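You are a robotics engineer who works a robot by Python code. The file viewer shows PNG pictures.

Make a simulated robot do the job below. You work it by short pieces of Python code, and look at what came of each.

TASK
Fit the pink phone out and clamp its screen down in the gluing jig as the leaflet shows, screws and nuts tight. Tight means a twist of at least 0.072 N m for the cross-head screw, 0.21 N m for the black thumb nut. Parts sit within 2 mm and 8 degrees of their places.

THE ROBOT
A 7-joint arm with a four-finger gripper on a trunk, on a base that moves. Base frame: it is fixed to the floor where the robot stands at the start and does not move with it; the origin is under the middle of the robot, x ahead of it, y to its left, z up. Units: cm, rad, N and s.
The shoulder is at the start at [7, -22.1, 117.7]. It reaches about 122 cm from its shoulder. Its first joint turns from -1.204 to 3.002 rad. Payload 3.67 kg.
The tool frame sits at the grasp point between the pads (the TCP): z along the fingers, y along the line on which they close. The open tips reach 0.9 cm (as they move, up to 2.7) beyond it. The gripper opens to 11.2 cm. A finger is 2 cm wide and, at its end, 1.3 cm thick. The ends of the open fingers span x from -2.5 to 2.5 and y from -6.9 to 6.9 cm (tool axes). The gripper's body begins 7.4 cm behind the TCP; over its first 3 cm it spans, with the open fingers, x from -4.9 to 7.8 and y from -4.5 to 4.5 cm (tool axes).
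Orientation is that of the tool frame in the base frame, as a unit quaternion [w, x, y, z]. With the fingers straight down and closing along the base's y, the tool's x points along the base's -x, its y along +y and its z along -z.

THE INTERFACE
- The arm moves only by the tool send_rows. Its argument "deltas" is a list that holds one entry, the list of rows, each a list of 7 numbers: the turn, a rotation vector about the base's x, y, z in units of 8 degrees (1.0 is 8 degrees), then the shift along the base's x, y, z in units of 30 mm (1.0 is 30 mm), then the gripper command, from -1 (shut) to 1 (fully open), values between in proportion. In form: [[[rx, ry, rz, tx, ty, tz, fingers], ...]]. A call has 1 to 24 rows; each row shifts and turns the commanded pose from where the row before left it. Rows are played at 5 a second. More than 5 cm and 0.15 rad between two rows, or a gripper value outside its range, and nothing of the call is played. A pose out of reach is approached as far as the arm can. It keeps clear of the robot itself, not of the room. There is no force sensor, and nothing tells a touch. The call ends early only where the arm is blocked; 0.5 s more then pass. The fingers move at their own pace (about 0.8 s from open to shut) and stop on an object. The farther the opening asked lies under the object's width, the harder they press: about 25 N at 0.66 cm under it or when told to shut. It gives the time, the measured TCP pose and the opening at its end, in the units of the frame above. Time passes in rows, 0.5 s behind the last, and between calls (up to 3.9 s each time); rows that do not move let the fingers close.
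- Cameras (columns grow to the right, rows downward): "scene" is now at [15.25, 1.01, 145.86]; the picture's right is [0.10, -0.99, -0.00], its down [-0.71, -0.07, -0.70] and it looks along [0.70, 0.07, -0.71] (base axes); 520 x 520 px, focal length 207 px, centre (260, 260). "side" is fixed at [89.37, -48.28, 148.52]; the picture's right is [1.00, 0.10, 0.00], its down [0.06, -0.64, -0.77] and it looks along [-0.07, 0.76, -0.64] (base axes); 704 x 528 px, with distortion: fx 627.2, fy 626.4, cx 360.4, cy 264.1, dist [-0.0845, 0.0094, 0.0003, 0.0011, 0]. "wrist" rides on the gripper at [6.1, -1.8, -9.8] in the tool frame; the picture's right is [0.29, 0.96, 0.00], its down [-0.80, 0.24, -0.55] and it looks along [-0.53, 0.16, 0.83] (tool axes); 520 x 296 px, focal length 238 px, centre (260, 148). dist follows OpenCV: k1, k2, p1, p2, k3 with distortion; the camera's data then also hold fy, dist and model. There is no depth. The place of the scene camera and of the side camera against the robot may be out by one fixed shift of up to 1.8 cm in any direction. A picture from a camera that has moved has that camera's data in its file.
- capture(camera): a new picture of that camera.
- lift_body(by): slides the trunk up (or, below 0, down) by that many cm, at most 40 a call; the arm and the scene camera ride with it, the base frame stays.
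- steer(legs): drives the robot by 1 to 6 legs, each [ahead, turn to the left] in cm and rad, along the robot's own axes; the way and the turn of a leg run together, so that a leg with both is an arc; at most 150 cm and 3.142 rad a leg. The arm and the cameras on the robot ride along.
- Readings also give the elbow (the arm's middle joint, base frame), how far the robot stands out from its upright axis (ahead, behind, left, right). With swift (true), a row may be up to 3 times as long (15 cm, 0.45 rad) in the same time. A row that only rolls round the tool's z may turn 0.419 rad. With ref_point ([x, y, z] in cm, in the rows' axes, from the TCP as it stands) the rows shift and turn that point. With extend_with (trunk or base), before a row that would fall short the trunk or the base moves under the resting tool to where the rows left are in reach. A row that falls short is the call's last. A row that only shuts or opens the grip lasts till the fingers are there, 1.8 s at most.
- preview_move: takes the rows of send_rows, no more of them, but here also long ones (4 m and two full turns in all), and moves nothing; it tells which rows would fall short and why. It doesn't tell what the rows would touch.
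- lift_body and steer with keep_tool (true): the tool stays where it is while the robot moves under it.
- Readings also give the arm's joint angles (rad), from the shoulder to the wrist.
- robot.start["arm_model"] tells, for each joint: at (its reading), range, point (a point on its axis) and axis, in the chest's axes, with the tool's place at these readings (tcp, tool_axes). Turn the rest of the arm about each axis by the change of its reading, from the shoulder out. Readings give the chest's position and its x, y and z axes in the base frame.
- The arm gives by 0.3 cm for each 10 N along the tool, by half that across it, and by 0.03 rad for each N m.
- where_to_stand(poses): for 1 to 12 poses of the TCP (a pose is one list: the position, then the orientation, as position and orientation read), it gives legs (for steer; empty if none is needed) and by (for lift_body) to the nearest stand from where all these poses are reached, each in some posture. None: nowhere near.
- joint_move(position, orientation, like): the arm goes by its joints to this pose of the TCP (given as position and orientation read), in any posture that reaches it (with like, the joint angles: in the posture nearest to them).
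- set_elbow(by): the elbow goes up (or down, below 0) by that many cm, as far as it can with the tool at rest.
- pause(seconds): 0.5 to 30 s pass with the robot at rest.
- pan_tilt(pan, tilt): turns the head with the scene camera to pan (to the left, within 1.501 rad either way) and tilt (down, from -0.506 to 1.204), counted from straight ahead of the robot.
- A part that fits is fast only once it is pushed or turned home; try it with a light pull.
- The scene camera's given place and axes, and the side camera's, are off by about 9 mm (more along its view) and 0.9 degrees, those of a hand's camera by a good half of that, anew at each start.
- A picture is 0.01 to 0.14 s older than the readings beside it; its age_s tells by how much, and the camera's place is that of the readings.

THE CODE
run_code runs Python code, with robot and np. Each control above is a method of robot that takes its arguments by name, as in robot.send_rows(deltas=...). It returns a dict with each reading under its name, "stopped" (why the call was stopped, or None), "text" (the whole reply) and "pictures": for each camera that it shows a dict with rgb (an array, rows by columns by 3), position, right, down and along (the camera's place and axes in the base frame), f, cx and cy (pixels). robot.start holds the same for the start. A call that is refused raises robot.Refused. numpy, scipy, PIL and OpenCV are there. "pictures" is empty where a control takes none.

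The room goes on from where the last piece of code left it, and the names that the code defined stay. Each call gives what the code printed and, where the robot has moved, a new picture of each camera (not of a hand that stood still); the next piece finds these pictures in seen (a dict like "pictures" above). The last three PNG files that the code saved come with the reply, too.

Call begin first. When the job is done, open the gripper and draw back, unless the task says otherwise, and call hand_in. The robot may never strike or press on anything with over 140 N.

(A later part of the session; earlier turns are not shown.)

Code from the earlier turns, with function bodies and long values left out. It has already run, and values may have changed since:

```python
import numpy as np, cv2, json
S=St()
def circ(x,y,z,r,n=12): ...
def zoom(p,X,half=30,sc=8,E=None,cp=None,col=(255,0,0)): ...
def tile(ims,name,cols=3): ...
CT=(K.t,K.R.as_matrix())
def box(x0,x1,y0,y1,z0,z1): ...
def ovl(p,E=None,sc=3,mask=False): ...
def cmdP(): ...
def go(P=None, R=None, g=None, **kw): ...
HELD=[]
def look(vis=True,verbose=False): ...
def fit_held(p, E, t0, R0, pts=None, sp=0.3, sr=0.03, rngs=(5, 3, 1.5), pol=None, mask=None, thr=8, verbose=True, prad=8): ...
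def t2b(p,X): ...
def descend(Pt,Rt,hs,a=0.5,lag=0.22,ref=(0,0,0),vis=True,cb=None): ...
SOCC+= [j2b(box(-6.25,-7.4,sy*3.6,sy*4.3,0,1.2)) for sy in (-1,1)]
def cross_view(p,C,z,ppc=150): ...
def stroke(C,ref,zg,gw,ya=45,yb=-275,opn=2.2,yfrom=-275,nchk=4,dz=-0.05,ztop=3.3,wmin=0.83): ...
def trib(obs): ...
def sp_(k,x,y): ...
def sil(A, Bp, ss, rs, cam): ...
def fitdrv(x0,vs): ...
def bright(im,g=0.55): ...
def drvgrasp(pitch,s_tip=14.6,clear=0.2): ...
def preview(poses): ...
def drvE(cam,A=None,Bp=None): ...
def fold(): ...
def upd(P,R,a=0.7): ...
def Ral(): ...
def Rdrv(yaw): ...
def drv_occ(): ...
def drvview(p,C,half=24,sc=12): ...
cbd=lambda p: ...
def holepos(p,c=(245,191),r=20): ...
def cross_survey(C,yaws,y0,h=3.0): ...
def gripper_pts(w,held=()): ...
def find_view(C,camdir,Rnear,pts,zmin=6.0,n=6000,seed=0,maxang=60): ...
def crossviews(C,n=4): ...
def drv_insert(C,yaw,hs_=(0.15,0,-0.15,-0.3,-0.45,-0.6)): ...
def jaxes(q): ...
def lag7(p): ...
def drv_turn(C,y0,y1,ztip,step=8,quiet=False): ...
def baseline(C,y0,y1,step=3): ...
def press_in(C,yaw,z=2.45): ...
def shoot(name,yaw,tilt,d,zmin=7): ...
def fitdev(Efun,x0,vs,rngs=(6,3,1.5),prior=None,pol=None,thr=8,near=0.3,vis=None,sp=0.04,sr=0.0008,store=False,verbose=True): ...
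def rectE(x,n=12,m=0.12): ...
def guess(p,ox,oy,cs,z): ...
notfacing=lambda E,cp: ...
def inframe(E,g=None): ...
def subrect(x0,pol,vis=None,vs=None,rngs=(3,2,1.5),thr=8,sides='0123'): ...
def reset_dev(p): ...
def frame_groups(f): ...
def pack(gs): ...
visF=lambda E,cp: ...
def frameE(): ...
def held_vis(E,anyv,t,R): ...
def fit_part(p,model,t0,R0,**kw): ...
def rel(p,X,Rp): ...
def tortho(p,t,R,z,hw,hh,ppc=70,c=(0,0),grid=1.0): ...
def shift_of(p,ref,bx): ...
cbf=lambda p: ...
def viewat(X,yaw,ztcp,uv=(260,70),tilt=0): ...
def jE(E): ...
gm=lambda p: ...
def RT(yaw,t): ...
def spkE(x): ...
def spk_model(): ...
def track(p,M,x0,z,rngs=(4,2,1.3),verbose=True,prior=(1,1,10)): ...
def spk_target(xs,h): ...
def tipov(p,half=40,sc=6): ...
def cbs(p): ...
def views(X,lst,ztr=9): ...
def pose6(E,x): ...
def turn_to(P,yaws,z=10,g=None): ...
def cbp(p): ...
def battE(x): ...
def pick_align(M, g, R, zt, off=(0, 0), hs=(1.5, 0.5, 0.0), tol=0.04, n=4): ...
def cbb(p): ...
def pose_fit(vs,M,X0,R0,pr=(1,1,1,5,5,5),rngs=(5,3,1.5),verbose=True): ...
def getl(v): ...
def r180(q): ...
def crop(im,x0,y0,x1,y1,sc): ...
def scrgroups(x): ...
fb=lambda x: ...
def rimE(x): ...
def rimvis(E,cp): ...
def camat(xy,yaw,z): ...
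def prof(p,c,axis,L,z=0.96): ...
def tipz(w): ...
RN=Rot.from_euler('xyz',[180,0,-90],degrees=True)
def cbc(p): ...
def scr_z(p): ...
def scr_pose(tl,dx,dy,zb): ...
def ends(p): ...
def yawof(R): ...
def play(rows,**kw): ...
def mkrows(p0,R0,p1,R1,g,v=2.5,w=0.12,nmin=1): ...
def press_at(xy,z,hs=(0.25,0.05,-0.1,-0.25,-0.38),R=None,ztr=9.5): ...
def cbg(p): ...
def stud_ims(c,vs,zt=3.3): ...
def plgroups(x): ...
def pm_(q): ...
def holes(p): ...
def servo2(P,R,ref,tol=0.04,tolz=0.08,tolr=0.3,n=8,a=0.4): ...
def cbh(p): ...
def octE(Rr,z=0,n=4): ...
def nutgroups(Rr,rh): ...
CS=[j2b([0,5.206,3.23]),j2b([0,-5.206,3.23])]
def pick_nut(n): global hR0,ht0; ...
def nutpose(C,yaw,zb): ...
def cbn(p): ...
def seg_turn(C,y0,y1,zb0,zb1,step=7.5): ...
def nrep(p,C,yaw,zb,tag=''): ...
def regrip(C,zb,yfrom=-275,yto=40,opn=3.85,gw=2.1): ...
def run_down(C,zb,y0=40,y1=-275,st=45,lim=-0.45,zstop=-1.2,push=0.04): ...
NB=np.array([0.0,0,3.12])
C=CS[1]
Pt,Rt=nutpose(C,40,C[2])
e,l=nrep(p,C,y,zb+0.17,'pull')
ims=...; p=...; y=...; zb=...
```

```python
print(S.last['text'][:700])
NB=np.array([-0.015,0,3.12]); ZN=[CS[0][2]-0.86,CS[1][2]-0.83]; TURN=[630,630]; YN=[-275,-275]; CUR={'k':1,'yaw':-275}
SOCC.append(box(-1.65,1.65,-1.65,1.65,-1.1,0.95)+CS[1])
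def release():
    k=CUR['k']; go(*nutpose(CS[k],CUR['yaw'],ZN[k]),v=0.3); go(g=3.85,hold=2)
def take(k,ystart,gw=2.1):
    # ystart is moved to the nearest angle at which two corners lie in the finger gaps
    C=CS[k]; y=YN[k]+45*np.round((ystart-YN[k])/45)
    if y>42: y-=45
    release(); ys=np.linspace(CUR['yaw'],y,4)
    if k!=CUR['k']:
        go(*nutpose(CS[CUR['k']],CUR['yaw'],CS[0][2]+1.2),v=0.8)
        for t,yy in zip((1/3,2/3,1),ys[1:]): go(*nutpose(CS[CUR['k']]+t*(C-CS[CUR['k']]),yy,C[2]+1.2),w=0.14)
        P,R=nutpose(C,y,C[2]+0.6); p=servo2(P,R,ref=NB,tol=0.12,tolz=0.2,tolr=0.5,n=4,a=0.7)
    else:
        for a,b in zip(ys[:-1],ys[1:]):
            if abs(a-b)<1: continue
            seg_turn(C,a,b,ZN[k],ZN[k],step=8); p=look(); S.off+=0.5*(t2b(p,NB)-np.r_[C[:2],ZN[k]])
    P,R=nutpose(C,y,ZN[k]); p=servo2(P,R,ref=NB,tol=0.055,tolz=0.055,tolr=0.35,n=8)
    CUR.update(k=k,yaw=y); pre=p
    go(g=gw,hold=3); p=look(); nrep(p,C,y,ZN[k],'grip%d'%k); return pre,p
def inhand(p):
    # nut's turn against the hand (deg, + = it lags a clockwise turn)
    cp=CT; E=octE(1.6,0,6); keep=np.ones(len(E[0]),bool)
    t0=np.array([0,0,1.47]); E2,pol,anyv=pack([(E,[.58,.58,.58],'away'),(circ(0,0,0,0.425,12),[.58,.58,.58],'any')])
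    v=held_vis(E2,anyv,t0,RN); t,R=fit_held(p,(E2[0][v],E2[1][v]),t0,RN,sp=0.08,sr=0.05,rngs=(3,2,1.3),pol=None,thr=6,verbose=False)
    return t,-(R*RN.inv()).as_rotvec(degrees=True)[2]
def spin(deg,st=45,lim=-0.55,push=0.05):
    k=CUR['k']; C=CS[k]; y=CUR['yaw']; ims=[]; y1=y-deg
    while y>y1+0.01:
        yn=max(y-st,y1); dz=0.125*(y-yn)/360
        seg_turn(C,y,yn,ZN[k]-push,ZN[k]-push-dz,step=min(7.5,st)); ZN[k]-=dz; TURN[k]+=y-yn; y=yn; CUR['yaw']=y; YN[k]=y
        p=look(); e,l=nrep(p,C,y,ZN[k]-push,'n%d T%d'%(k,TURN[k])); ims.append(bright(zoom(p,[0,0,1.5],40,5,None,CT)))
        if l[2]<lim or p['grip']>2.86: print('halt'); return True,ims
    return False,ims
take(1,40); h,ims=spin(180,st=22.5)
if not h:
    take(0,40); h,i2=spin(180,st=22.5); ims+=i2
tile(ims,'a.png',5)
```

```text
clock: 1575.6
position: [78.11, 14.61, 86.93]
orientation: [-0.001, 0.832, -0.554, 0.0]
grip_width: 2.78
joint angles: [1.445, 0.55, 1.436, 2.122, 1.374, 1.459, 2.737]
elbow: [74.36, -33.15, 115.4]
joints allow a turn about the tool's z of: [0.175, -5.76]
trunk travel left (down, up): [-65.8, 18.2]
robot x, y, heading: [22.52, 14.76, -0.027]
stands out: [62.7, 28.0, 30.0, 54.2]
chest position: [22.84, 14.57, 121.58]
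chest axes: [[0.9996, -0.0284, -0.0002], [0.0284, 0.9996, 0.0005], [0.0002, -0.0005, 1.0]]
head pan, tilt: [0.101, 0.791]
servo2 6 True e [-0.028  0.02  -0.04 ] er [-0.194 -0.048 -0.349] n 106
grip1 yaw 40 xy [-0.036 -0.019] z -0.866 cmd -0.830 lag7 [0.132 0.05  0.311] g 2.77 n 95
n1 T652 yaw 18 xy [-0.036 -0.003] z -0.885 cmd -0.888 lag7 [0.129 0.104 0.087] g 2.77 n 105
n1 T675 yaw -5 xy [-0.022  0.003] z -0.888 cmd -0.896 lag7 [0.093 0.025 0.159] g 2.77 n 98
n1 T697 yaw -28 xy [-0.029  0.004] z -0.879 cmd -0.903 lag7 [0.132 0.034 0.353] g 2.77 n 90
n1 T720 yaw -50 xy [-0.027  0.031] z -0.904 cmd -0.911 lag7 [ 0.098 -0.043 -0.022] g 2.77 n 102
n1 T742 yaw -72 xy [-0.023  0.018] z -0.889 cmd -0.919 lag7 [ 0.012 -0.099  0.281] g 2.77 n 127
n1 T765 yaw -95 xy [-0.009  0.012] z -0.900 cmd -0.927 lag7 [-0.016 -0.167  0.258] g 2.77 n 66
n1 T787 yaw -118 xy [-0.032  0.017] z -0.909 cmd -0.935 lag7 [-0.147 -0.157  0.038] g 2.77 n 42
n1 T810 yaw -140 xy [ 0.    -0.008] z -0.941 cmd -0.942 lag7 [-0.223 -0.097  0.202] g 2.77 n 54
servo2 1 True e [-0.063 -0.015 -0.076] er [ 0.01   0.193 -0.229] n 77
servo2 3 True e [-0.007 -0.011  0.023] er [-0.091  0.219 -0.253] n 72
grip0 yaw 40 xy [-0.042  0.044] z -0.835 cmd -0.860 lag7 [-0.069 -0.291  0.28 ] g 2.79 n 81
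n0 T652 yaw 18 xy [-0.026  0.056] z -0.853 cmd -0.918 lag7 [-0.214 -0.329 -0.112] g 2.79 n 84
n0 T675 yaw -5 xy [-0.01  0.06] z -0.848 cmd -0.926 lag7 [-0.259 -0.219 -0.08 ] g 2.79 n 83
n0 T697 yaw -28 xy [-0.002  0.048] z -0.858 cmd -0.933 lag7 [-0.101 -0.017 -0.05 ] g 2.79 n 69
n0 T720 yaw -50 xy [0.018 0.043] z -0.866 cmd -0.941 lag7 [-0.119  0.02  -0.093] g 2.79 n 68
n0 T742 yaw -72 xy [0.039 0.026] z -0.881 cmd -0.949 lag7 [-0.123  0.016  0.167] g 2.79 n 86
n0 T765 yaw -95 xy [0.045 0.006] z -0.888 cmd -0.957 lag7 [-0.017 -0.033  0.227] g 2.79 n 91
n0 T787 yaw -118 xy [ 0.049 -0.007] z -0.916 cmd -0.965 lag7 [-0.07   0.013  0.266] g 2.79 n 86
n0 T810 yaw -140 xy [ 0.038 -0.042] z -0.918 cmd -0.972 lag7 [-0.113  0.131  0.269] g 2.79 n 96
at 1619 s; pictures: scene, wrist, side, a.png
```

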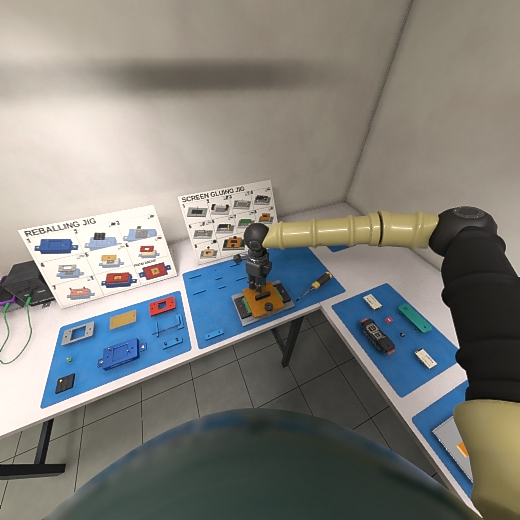

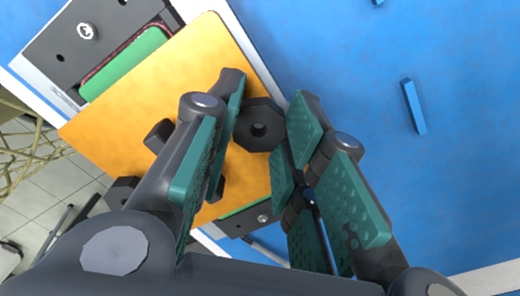

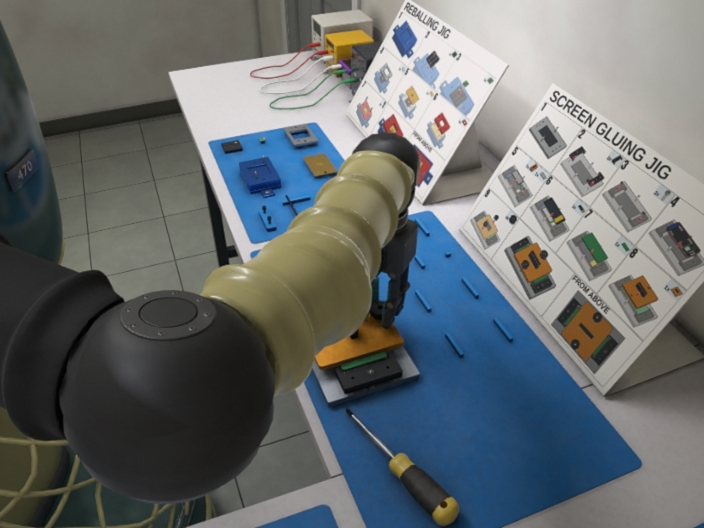

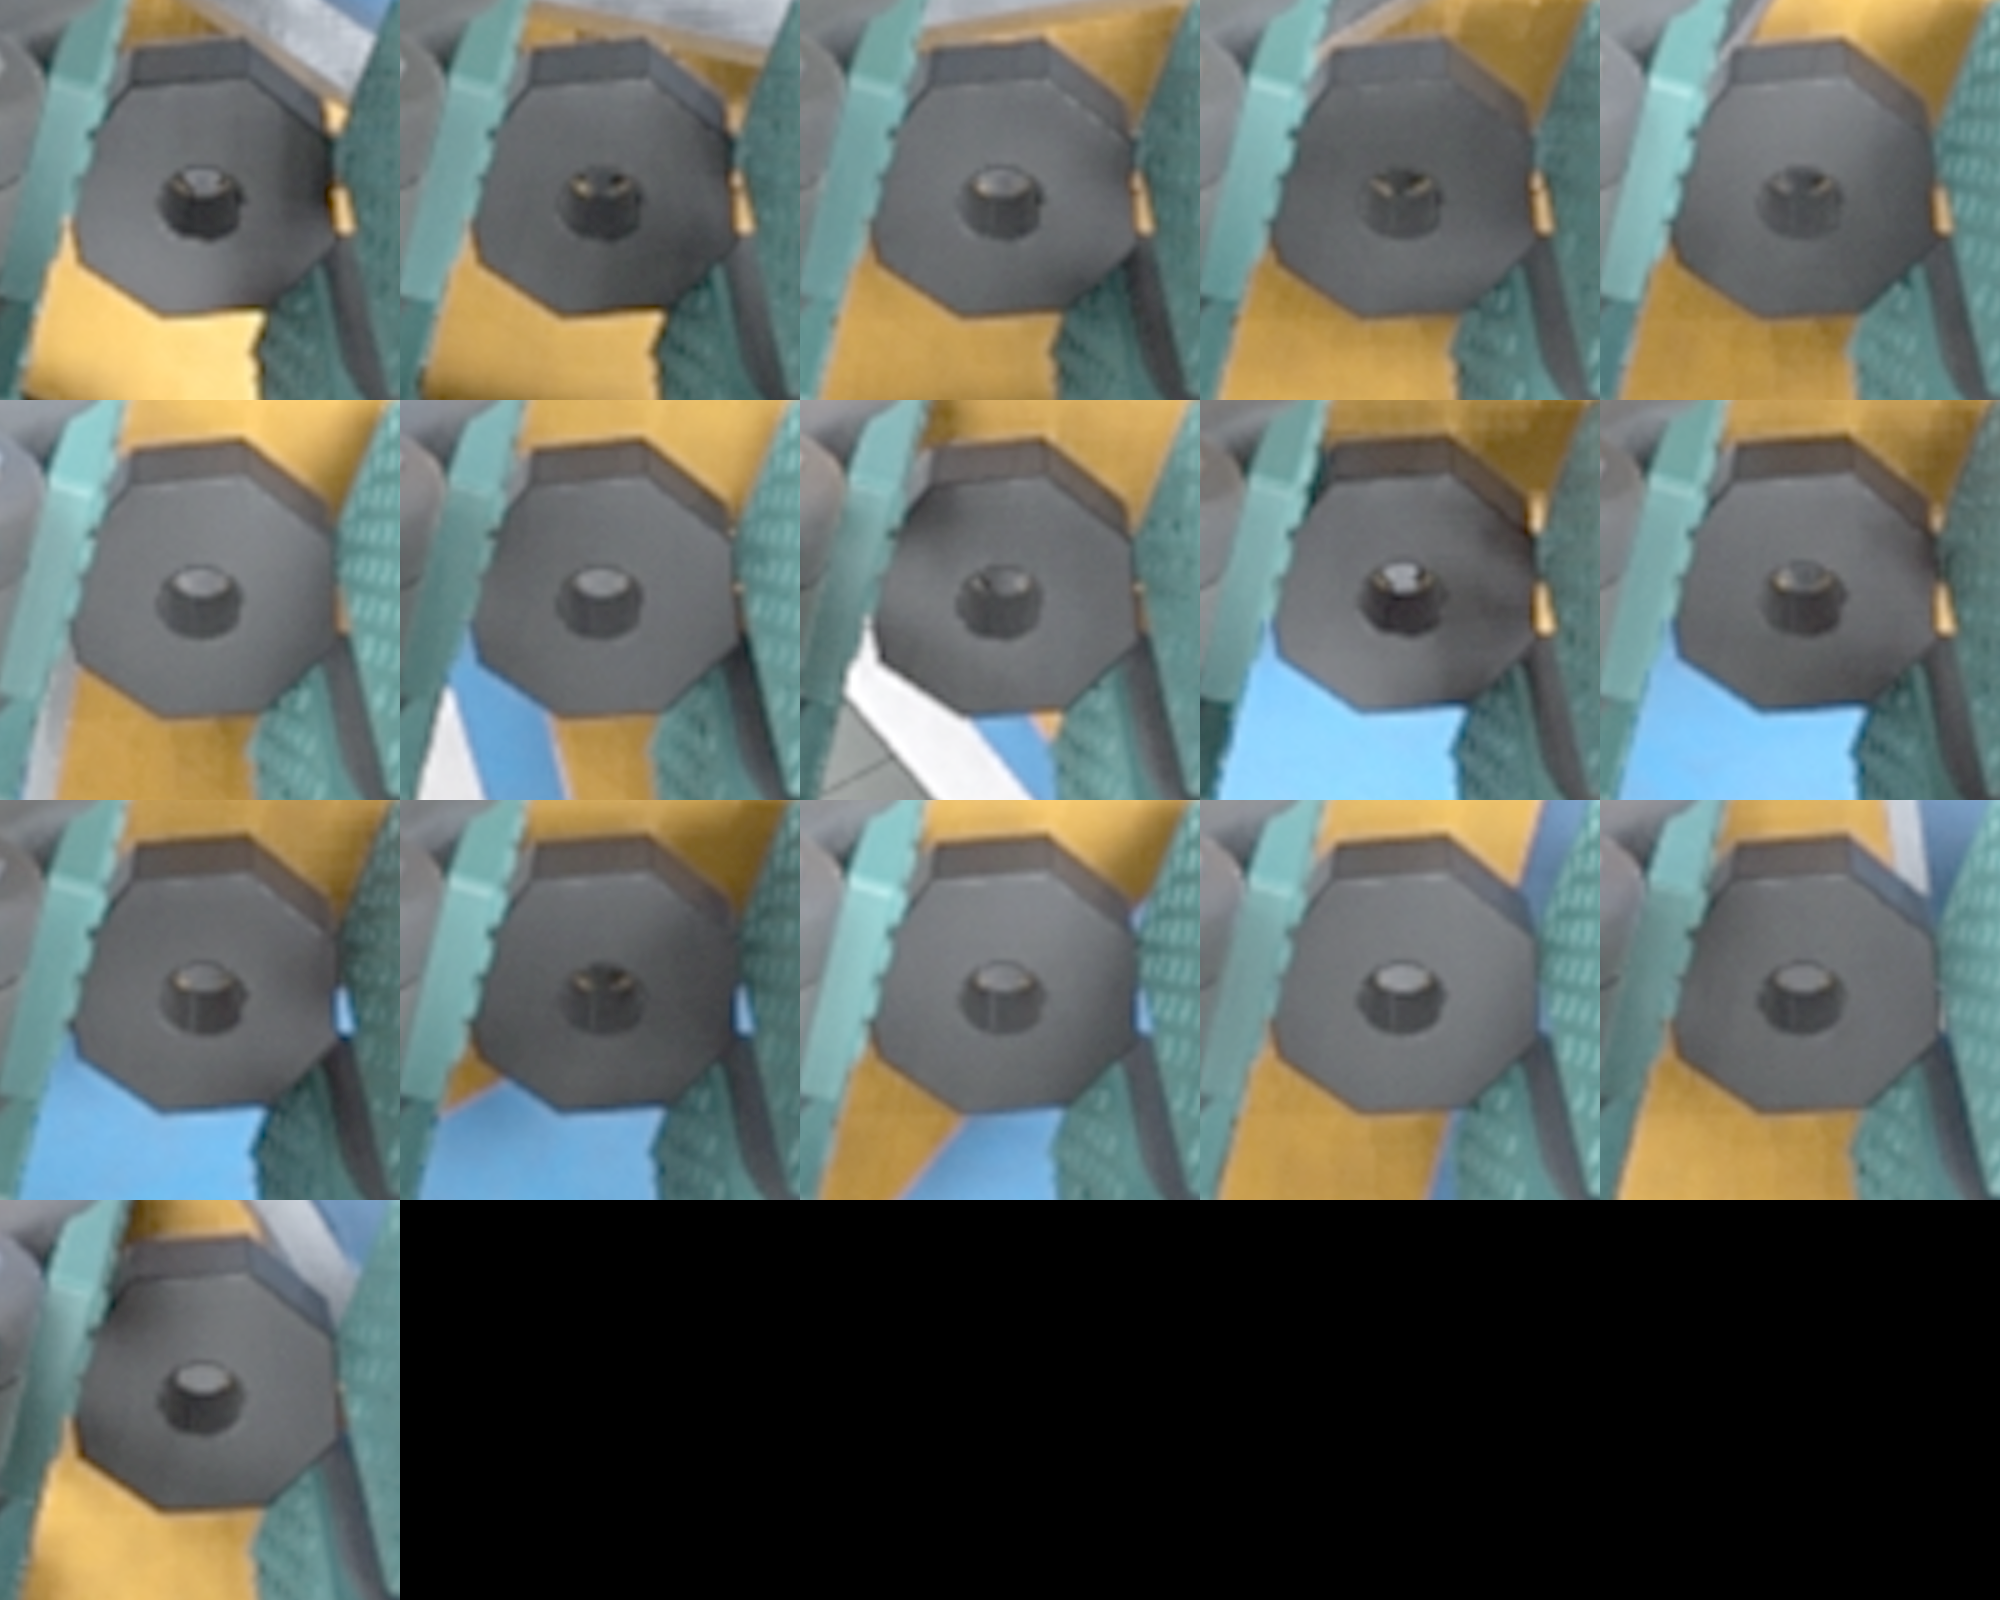

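```python
def spin(deg,st=11.25,drop=0.5,push=0.05,quiet=True):
    k=CUR['k']; C=CS[k]; y=CUR['yaw']; ims=[]; y1=y-deg; L=[]; g0=S.last['grip_width']; out=[]
    while y>y1+0.01:
        yn=max(y-st,y1); dz=0.125*(y-yn)/360
        seg_turn(C,y,yn,ZN[k]-push,ZN[k]-push-dz,step=min(6,st)); ZN[k]-=dz; TURN[k]+=y-yn; y=yn; CUR['yaw']=y; YN[k]=y
        p=look(); l=lag7(p)[2]; z=t2b(p,NB)[2]-C[2]; out.append('%d:%.2f/%.2f/%.2f'%(TURN[k],l,z,p['grip'])); ims.append(bright(zoom(p,[0,0,1.5],40,5,None,CT)))
        base=np.median(L[-8:]) if len(L)>=2 else 0.0; L.append(l)
        if l<base-drop or p['grip']>g0+0.035: print(k,' '.join(out)); print('halt; base',base); return True,ims,p
    print(k,' '.join(out)); return False,ims,p
take(0,40,gw=2.45); h,ims,p=spin(180)
if not h:
    take(1,40,gw=2.45); h,ims,p=spin(180)
tile(ims[-5:],'a.png',5)
```

```text
servo2 0 True e [-0.005 -0.021 -0.004] er [-0.003  0.048 -0.172] n 73
grip0 yaw 40 xy [ 0.011 -0.023] z -0.922 cmd -0.922 lag7 [0.114 0.014 0.168] g 2.81 n 78
0 821:0.09/-0.93/2.81 832:-0.12/-0.93/2.81 843:0.24/-0.95/2.81 855:0.01/-0.95/2.81 866:0.35/-0.94/2.81 877:-0.02/-0.95/2.81 888:0.10/-0.95/2.81 900:-0.06/-0.96/2.81 911:0.29/-0.96/2.81 922:-0.14/-0.96/2.81 933:0.27/-0.97/2.81 945:0.22/-0.98/2.81 956:-0.21/-1.00/2.81 967:0.12/-1.00/2.81 978:0.22/-0.99/2.81 990:0.01/-1.02/2.81
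servo2 1 True e [ 0.05  -0.064 -0.034] er [0.277 0.094 0.194] n 116
servo2 4 True e [-0.012 -0.038 -0.037] er [-0.131  0.124 -0.027] n 102
grip1 yaw 40 xy [-0.05  -0.002] z -0.842 cmd -0.893 lag7 [ 0.156 -0.105  0.002] g 2.81 n 102
1 821:0.09/-0.86/2.81 832:-0.07/-0.86/2.75 843:0.07/-0.86/2.75 855:0.05/-0.86/2.75 866:0.02/-0.84/2.75 877:-0.15/-0.84/2.75 888:0.25/-0.86/2.75 900:0.25/-0.87/2.75 911:0.13/-0.87/2.75 922:-0.06/-0.86/2.75 933:-0.16/-0.85/2.75 945:0.24/-0.86/2.75 956:0.22/-0.87/2.75 967:-0.15/-0.88/2.75 978:0.06/-0.89/2.75 990:0.20/-0.88/2.75
at 1666 s; pictures: scene, wrist, side, a.png
```

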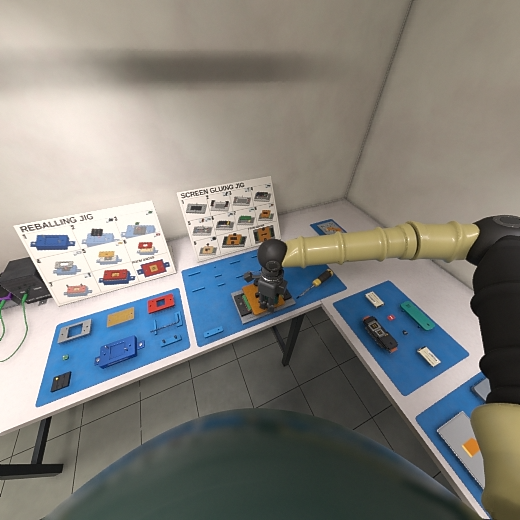

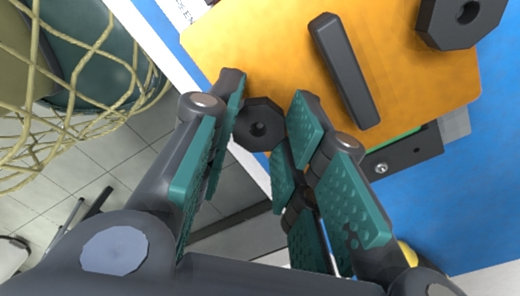

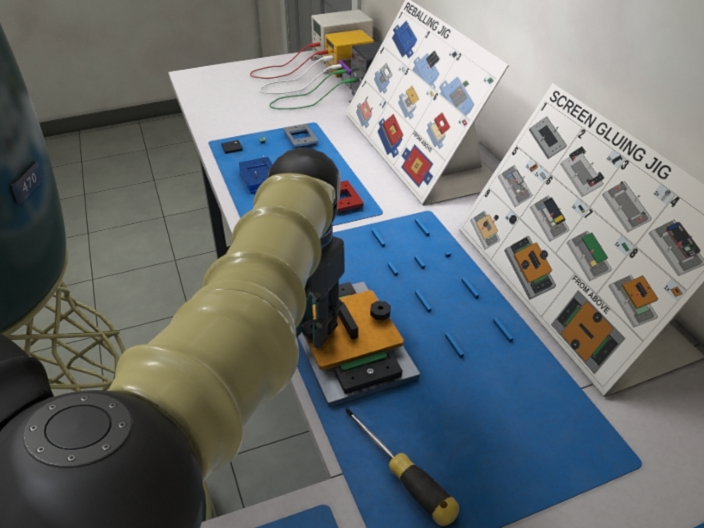

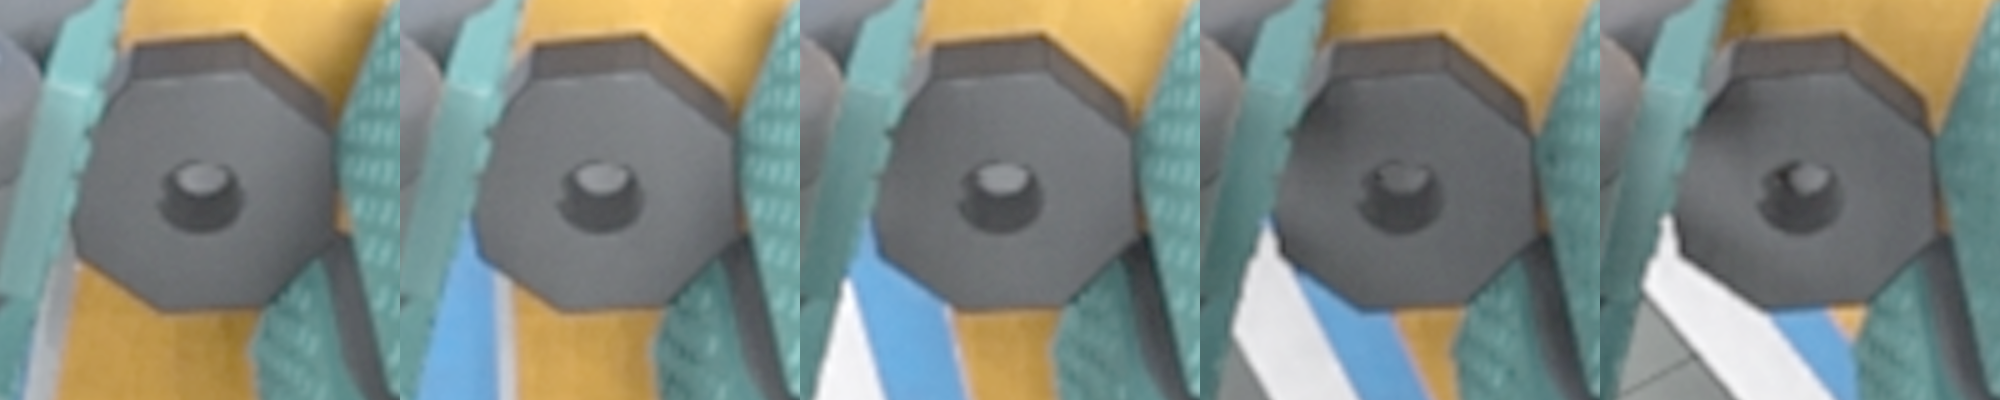

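```python
import inspect
pre,p=take(1,40,gw=2.45)
h,ims,p=spin(135,st=11.25,drop=0.5,push=0.05)
tile(ims,'a.png',4)
print(CUR,TURN,ZN)
```

```text
servo2 1 True e [0.002 0.04  0.025] er [ 0.085  0.262 -0.234] n 101
grip1 yaw 40 xy [-0.038 -0.019] z -0.919 cmd -0.955 lag7 [0.082 0.181 0.192] g 2.8 n 93
1 1001:0.15/-0.96/2.80 1012:-0.25/-0.96/2.80 1023:-0.01/-0.96/2.80 1035:-0.02/-0.96/2.80 1046:0.08/-0.94/2.80 1057:-0.34/-0.95/2.80 1068:-0.11/-0.95/2.76 1080:0.09/-0.97/2.76 1091:-0.26/-0.98/2.76 1102:-0.10/-0.97/2.76 1113:-0.13/-0.97/2.76 1125:0.05/-0.97/2.76
{'k': 1, 'yaw': np.float64(-95.0)} [np.float64(990.0), np.float64(1125.0)] [np.float64(3.7322765222099252), np.float64(3.715401522209925)]
at 1685 s; pictures: scene, wrist, side, a.png
```

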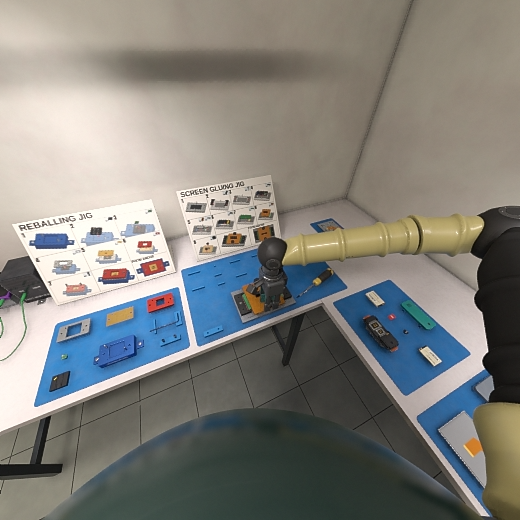

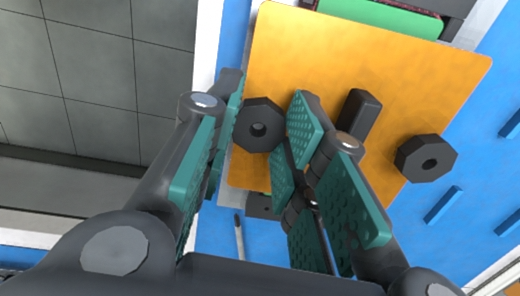

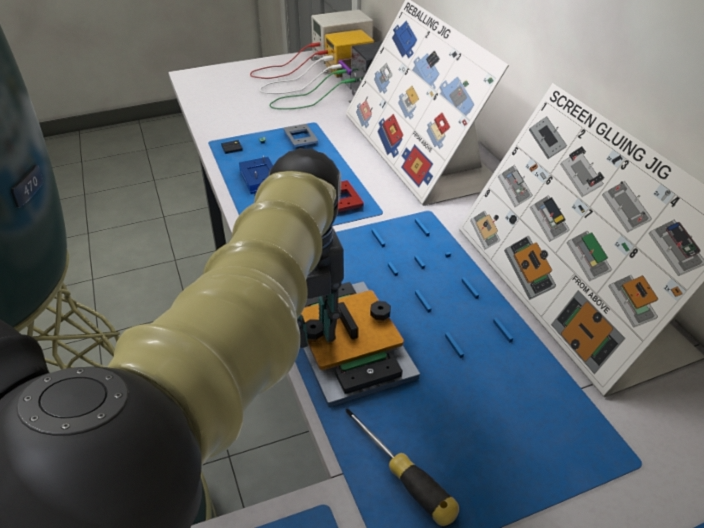

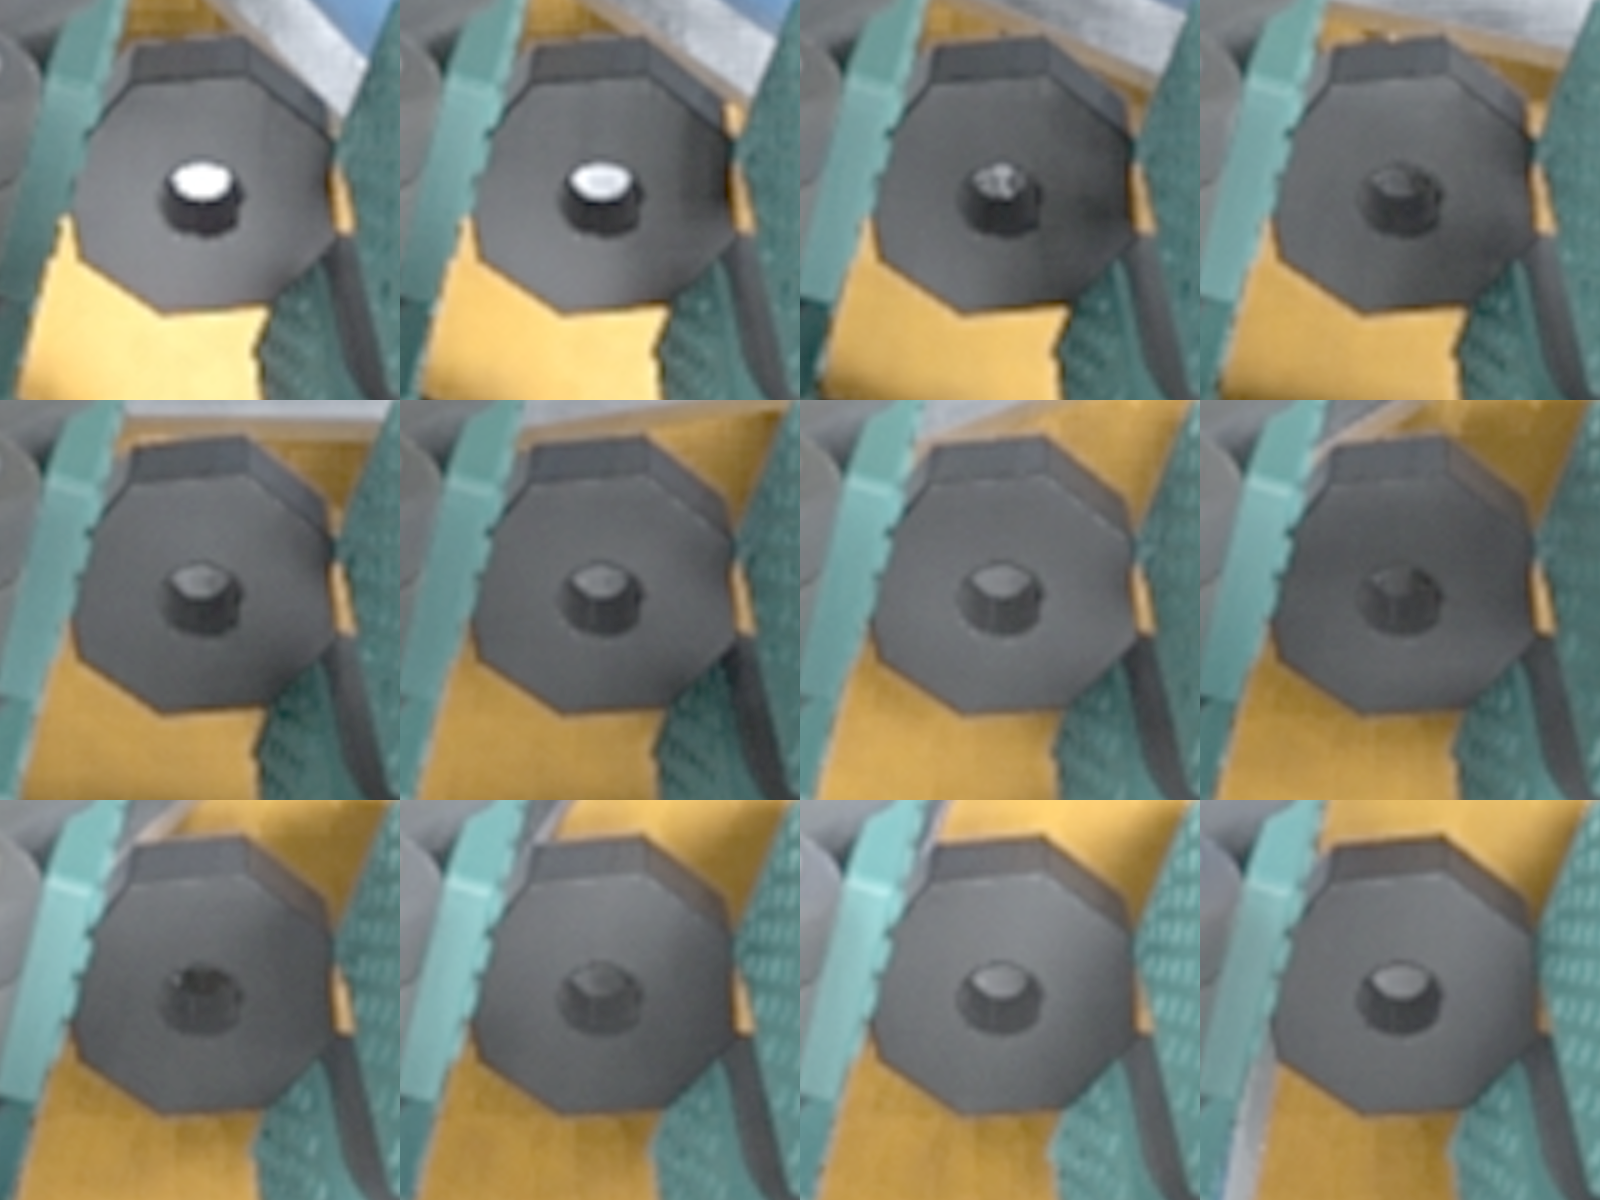

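```python
try: print(inhand(p))
except Exception as e: print('inhand',repr(e))
pre,p=take(0,40,gw=2.45)
h,ims,p=spin(180,st=11.25,drop=0.55,push=0.05)
tile(ims,'a.png',4)
try: print(inhand(p))
except Exception as e: print('inhand',repr(e))
print(CUR,TURN,ZN)
```

```text
(array([ 0.011, -0.013,  1.452]), np.float64(-0.3103449161624146))
servo2 0 True e [-0.012 -0.053  0.023] er [-0.291  0.18  -0.111] n 75
servo2 0 True e [0.001 0.013 0.004] er [-0.333  0.248 -0.111] n 71
grip0 yaw 40 xy [-0.011 -0.005] z -0.980 cmd -0.985 lag7 [ 0.445 -0.085  0.023] g 2.81 n 77
0 1001:-0.05/-0.99/2.81 1012:0.01/-0.98/2.81 1023:-0.30/-0.99/2.81 1035:0.08/-0.98/2.81 1046:-0.26/-0.98/2.81 1057:0.08/-0.98/2.81 1068:-0.26/-1.01/2.81 1080:0.11/-1.00/2.81 1091:-0.30/-1.00/2.81 1102:-0.04/-1.01/2.81 1113:-0.30/-1.01/2.81 1125:0.02/-1.02/2.81 1136:-0.02/-1.04/2.81 1147:0.10/-1.05/2.81 1158:-0.31/-1.05/2.81 1170:0.07/-1.04/2.81
(array([-0.034, -0.012,  1.467]), np.float64(0.4300022940105382))
{'k': 0, 'yaw': np.float64(-140.0)} [np.float64(1170.0), np.float64(1125.0)] [np.float64(3.6697765222099252), np.float64(3.715401522209925)]
at 1706 s; pictures: scene, wrist, side, a.png
```

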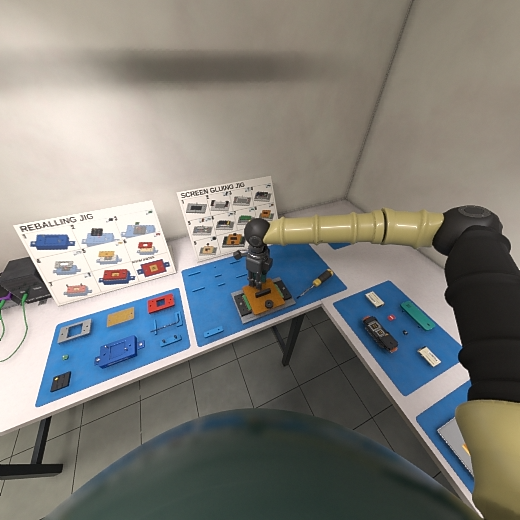

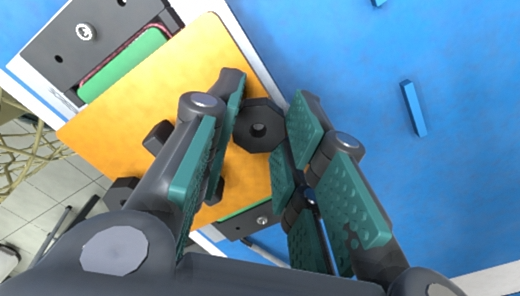

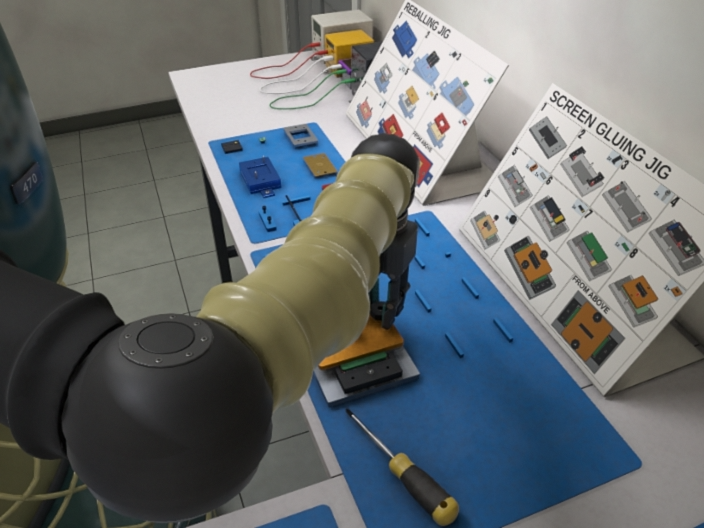

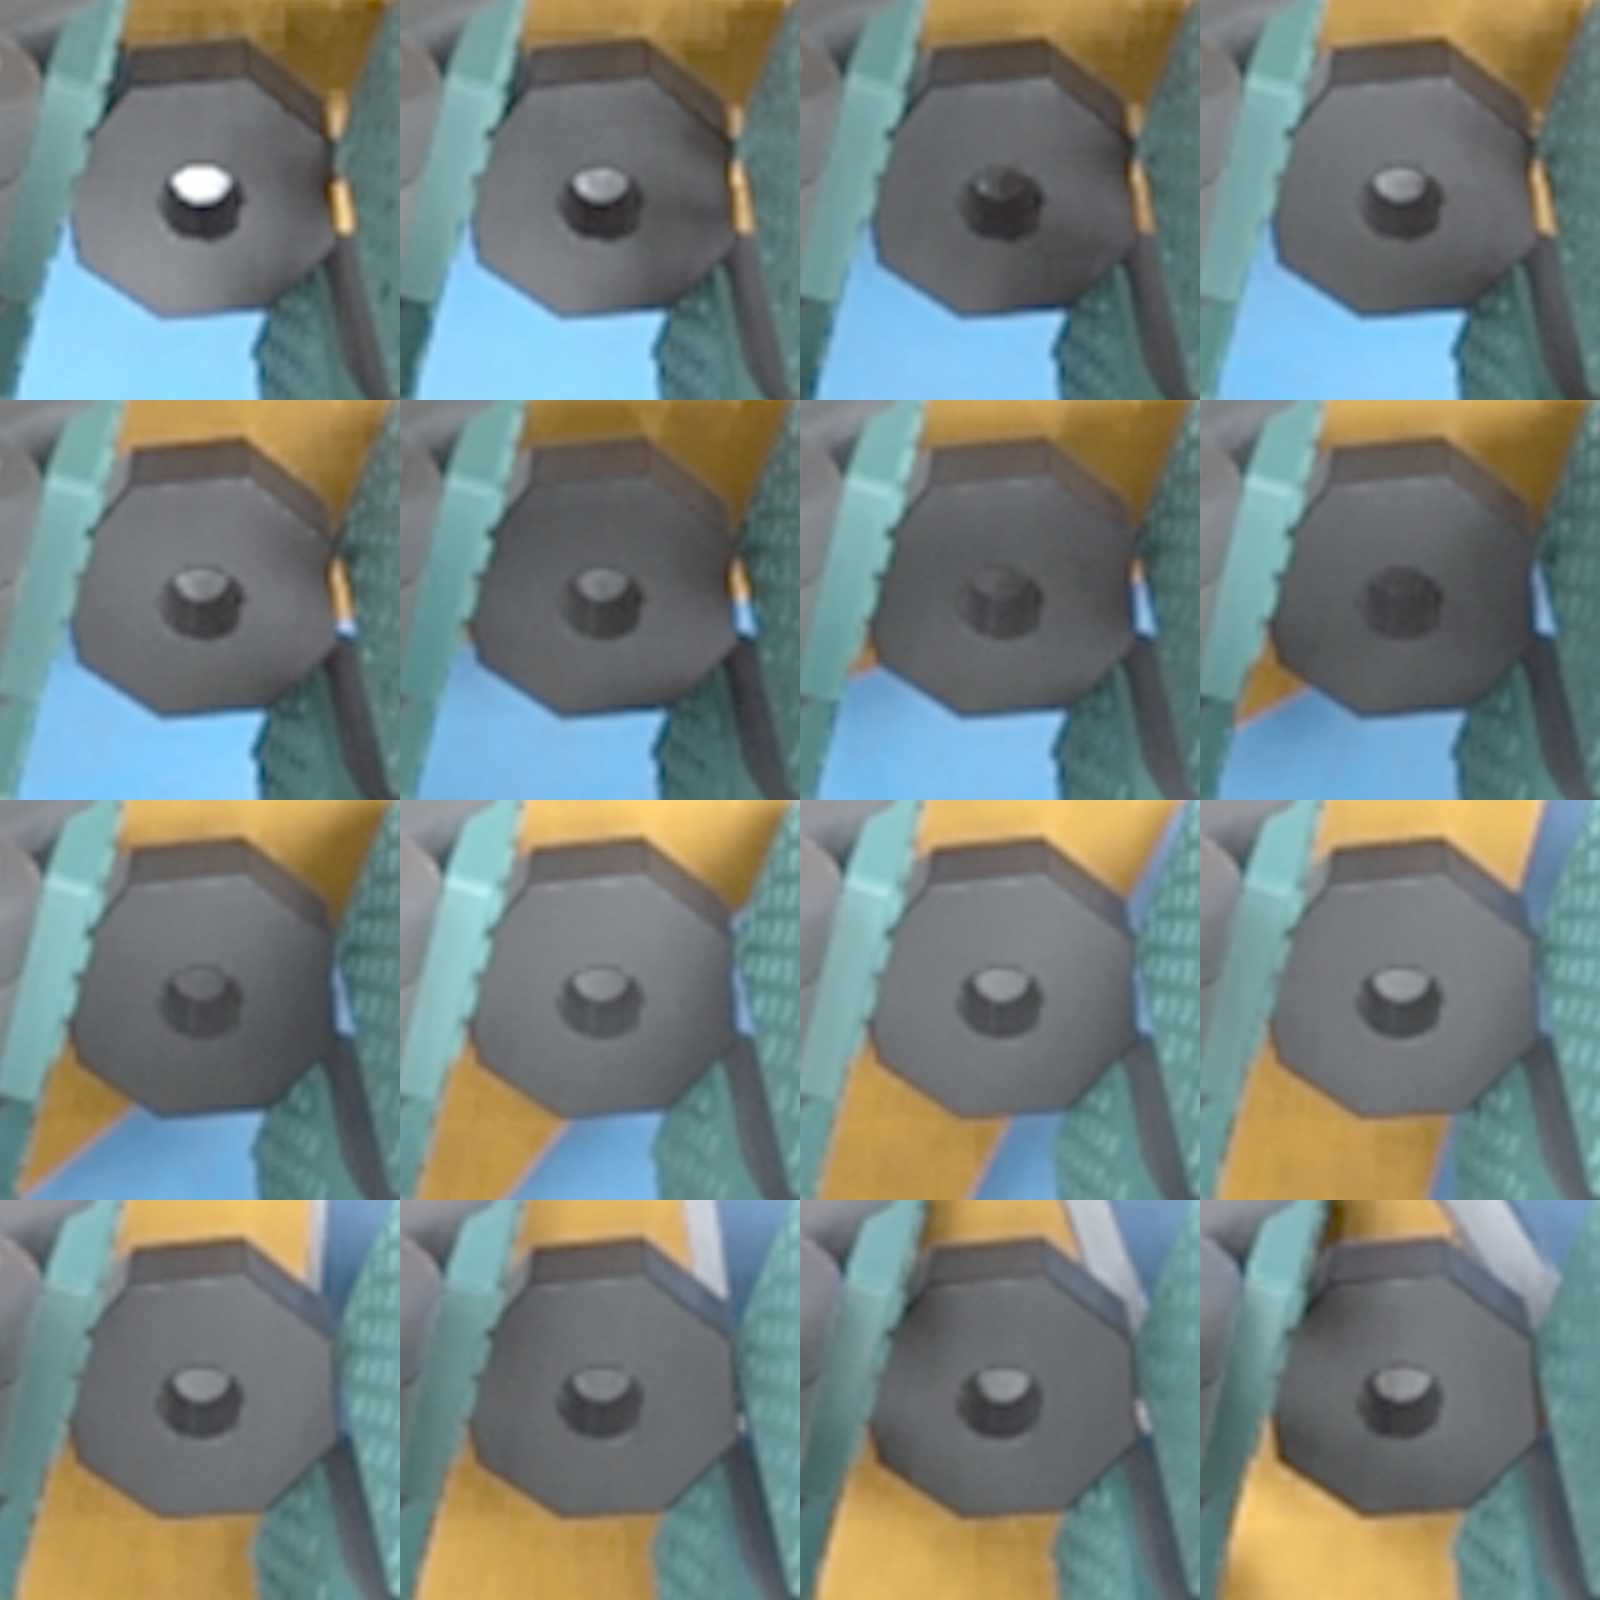

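```python
pre,p=take(1,40,gw=2.45)
print(inhand(p))
h,ims,p=spin(135,st=11.25,drop=0.55,push=0.05)
tile(ims,'a.png',4)
print(inhand(p))
print(CUR,TURN,ZN)
```

```text
servo2 1 True e [ 0.068 -0.009  0.054] er [-0.075  0.023 -0.157] n 117
servo2 0 True e [0.003 0.015 0.008] er [-0.035  0.031 -0.195] n 109
grip1 yaw 40 xy [-0.028 -0.028] z -1.047 cmd -1.002 lag7 [ 0.148 -0.167  0.019] g 2.79 n 97
(array([-0.008, -0.016,  1.438]), np.float64(0.37476873163805097))
1 1136:-0.41/-1.05/2.79 1147:-0.13/-1.07/2.79 1158:-0.40/-1.06/2.79 1170:-0.08/-1.06/2.79 1181:-0.14/-1.04/2.79 1192:-0.03/-1.04/2.79 1203:-0.13/-1.05/2.79 1215:-0.26/-1.07/2.79 1226:-0.16/-1.06/2.79 1237:-0.06/-1.05/2.79 1248:-0.44/-1.05/2.79 1260:-0.19/-1.06/2.79
(array([-0.02 ,  0.007,  1.436]), np.float64(-0.520926044649102))
{'k': 1, 'yaw': np.float64(-95.0)} [np.float64(1170.0), np.float64(1260.0)] [np.float64(3.6697765222099252), np.float64(3.668526522209925)]
at 1727 s; pictures: scene, wrist, side, a.png
```

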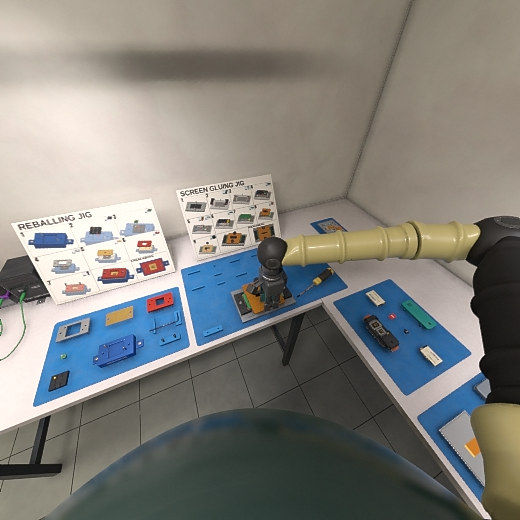

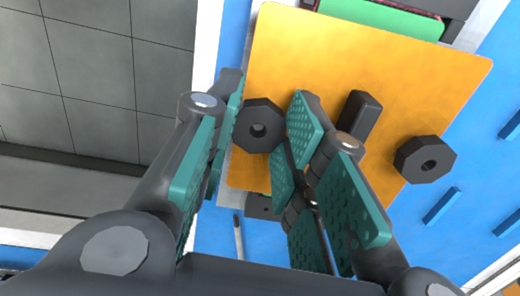

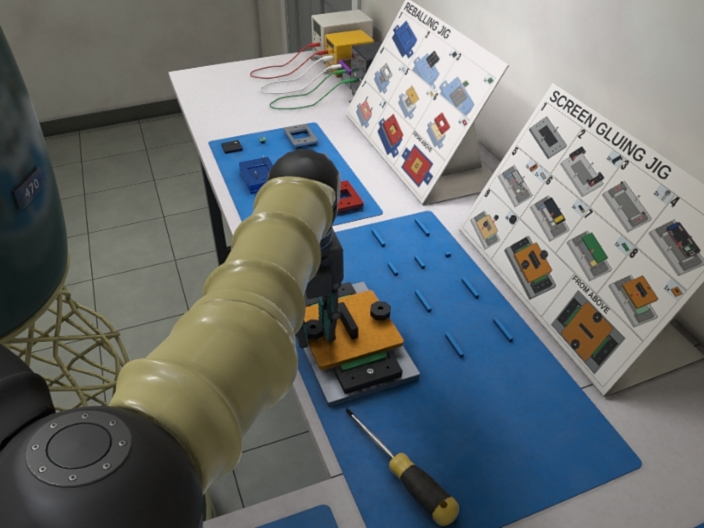

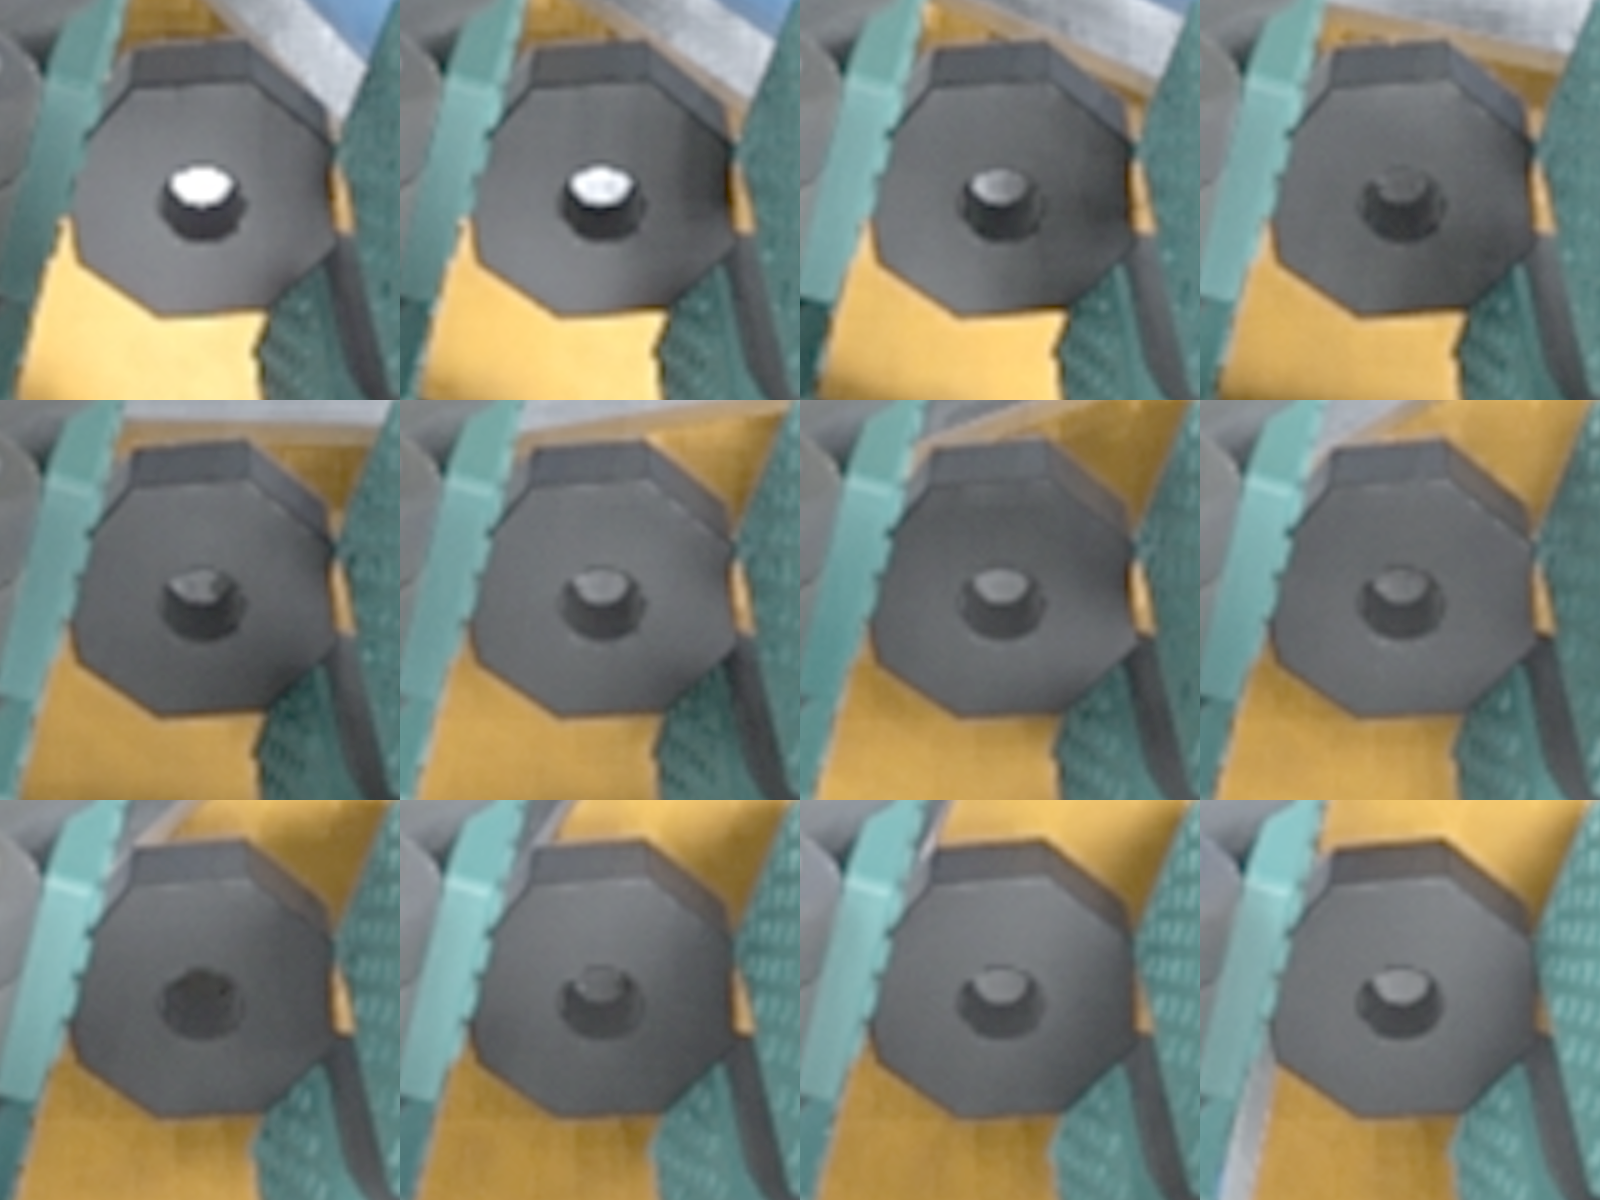

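```python
pre,p=take(0,40,gw=2.45)
print(inhand(p))
h,ims,p=spin(135,st=11.25,drop=0.55,push=0.05)
tile(ims,'a.png',4)
print(inhand(p))
print(CUR,TURN,ZN)
```

```text
servo2 0 True e [-0.072 -0.061  0.084] er [-0.225  0.155  0.226] n 77
servo2 2 True e [-0.012 -0.053 -0.018] er [0.179 0.115 0.173] n 74
grip0 yaw 40 xy [-0.008 -0.003] z -1.061 cmd -1.047 lag7 [ 0.012  0.238 -0.229] g 2.78 n 77
(array([ 0.009, -0.017,  1.433]), np.float64(0.4484396707436201))
0 1181:-0.12/-1.06/2.78 1192:-0.05/-1.07/2.78 1203:0.15/-1.08/2.78 1215:0.04/-1.07/2.78 1226:0.02/-1.07/2.78 1237:-0.04/-1.07/2.78 1248:-0.06/-1.07/2.78 1260:-0.28/-1.08/2.78 1271:-0.20/-1.07/2.78 1282:-0.39/-1.09/2.76 1293:-0.08/-1.08/2.76 1305:0.18/-1.09/2.76
(array([-0.001,  0.001,  1.441]), np.float64(0.019172196671600448))
{'k': 0, 'yaw': np.float64(-95.0)} [np.float64(1305.0), np.float64(1260.0)] [np.float64(3.6229015222099252), np.float64(3.668526522209925)]
at 1747 s; pictures: scene, wrist, side, a.png
```

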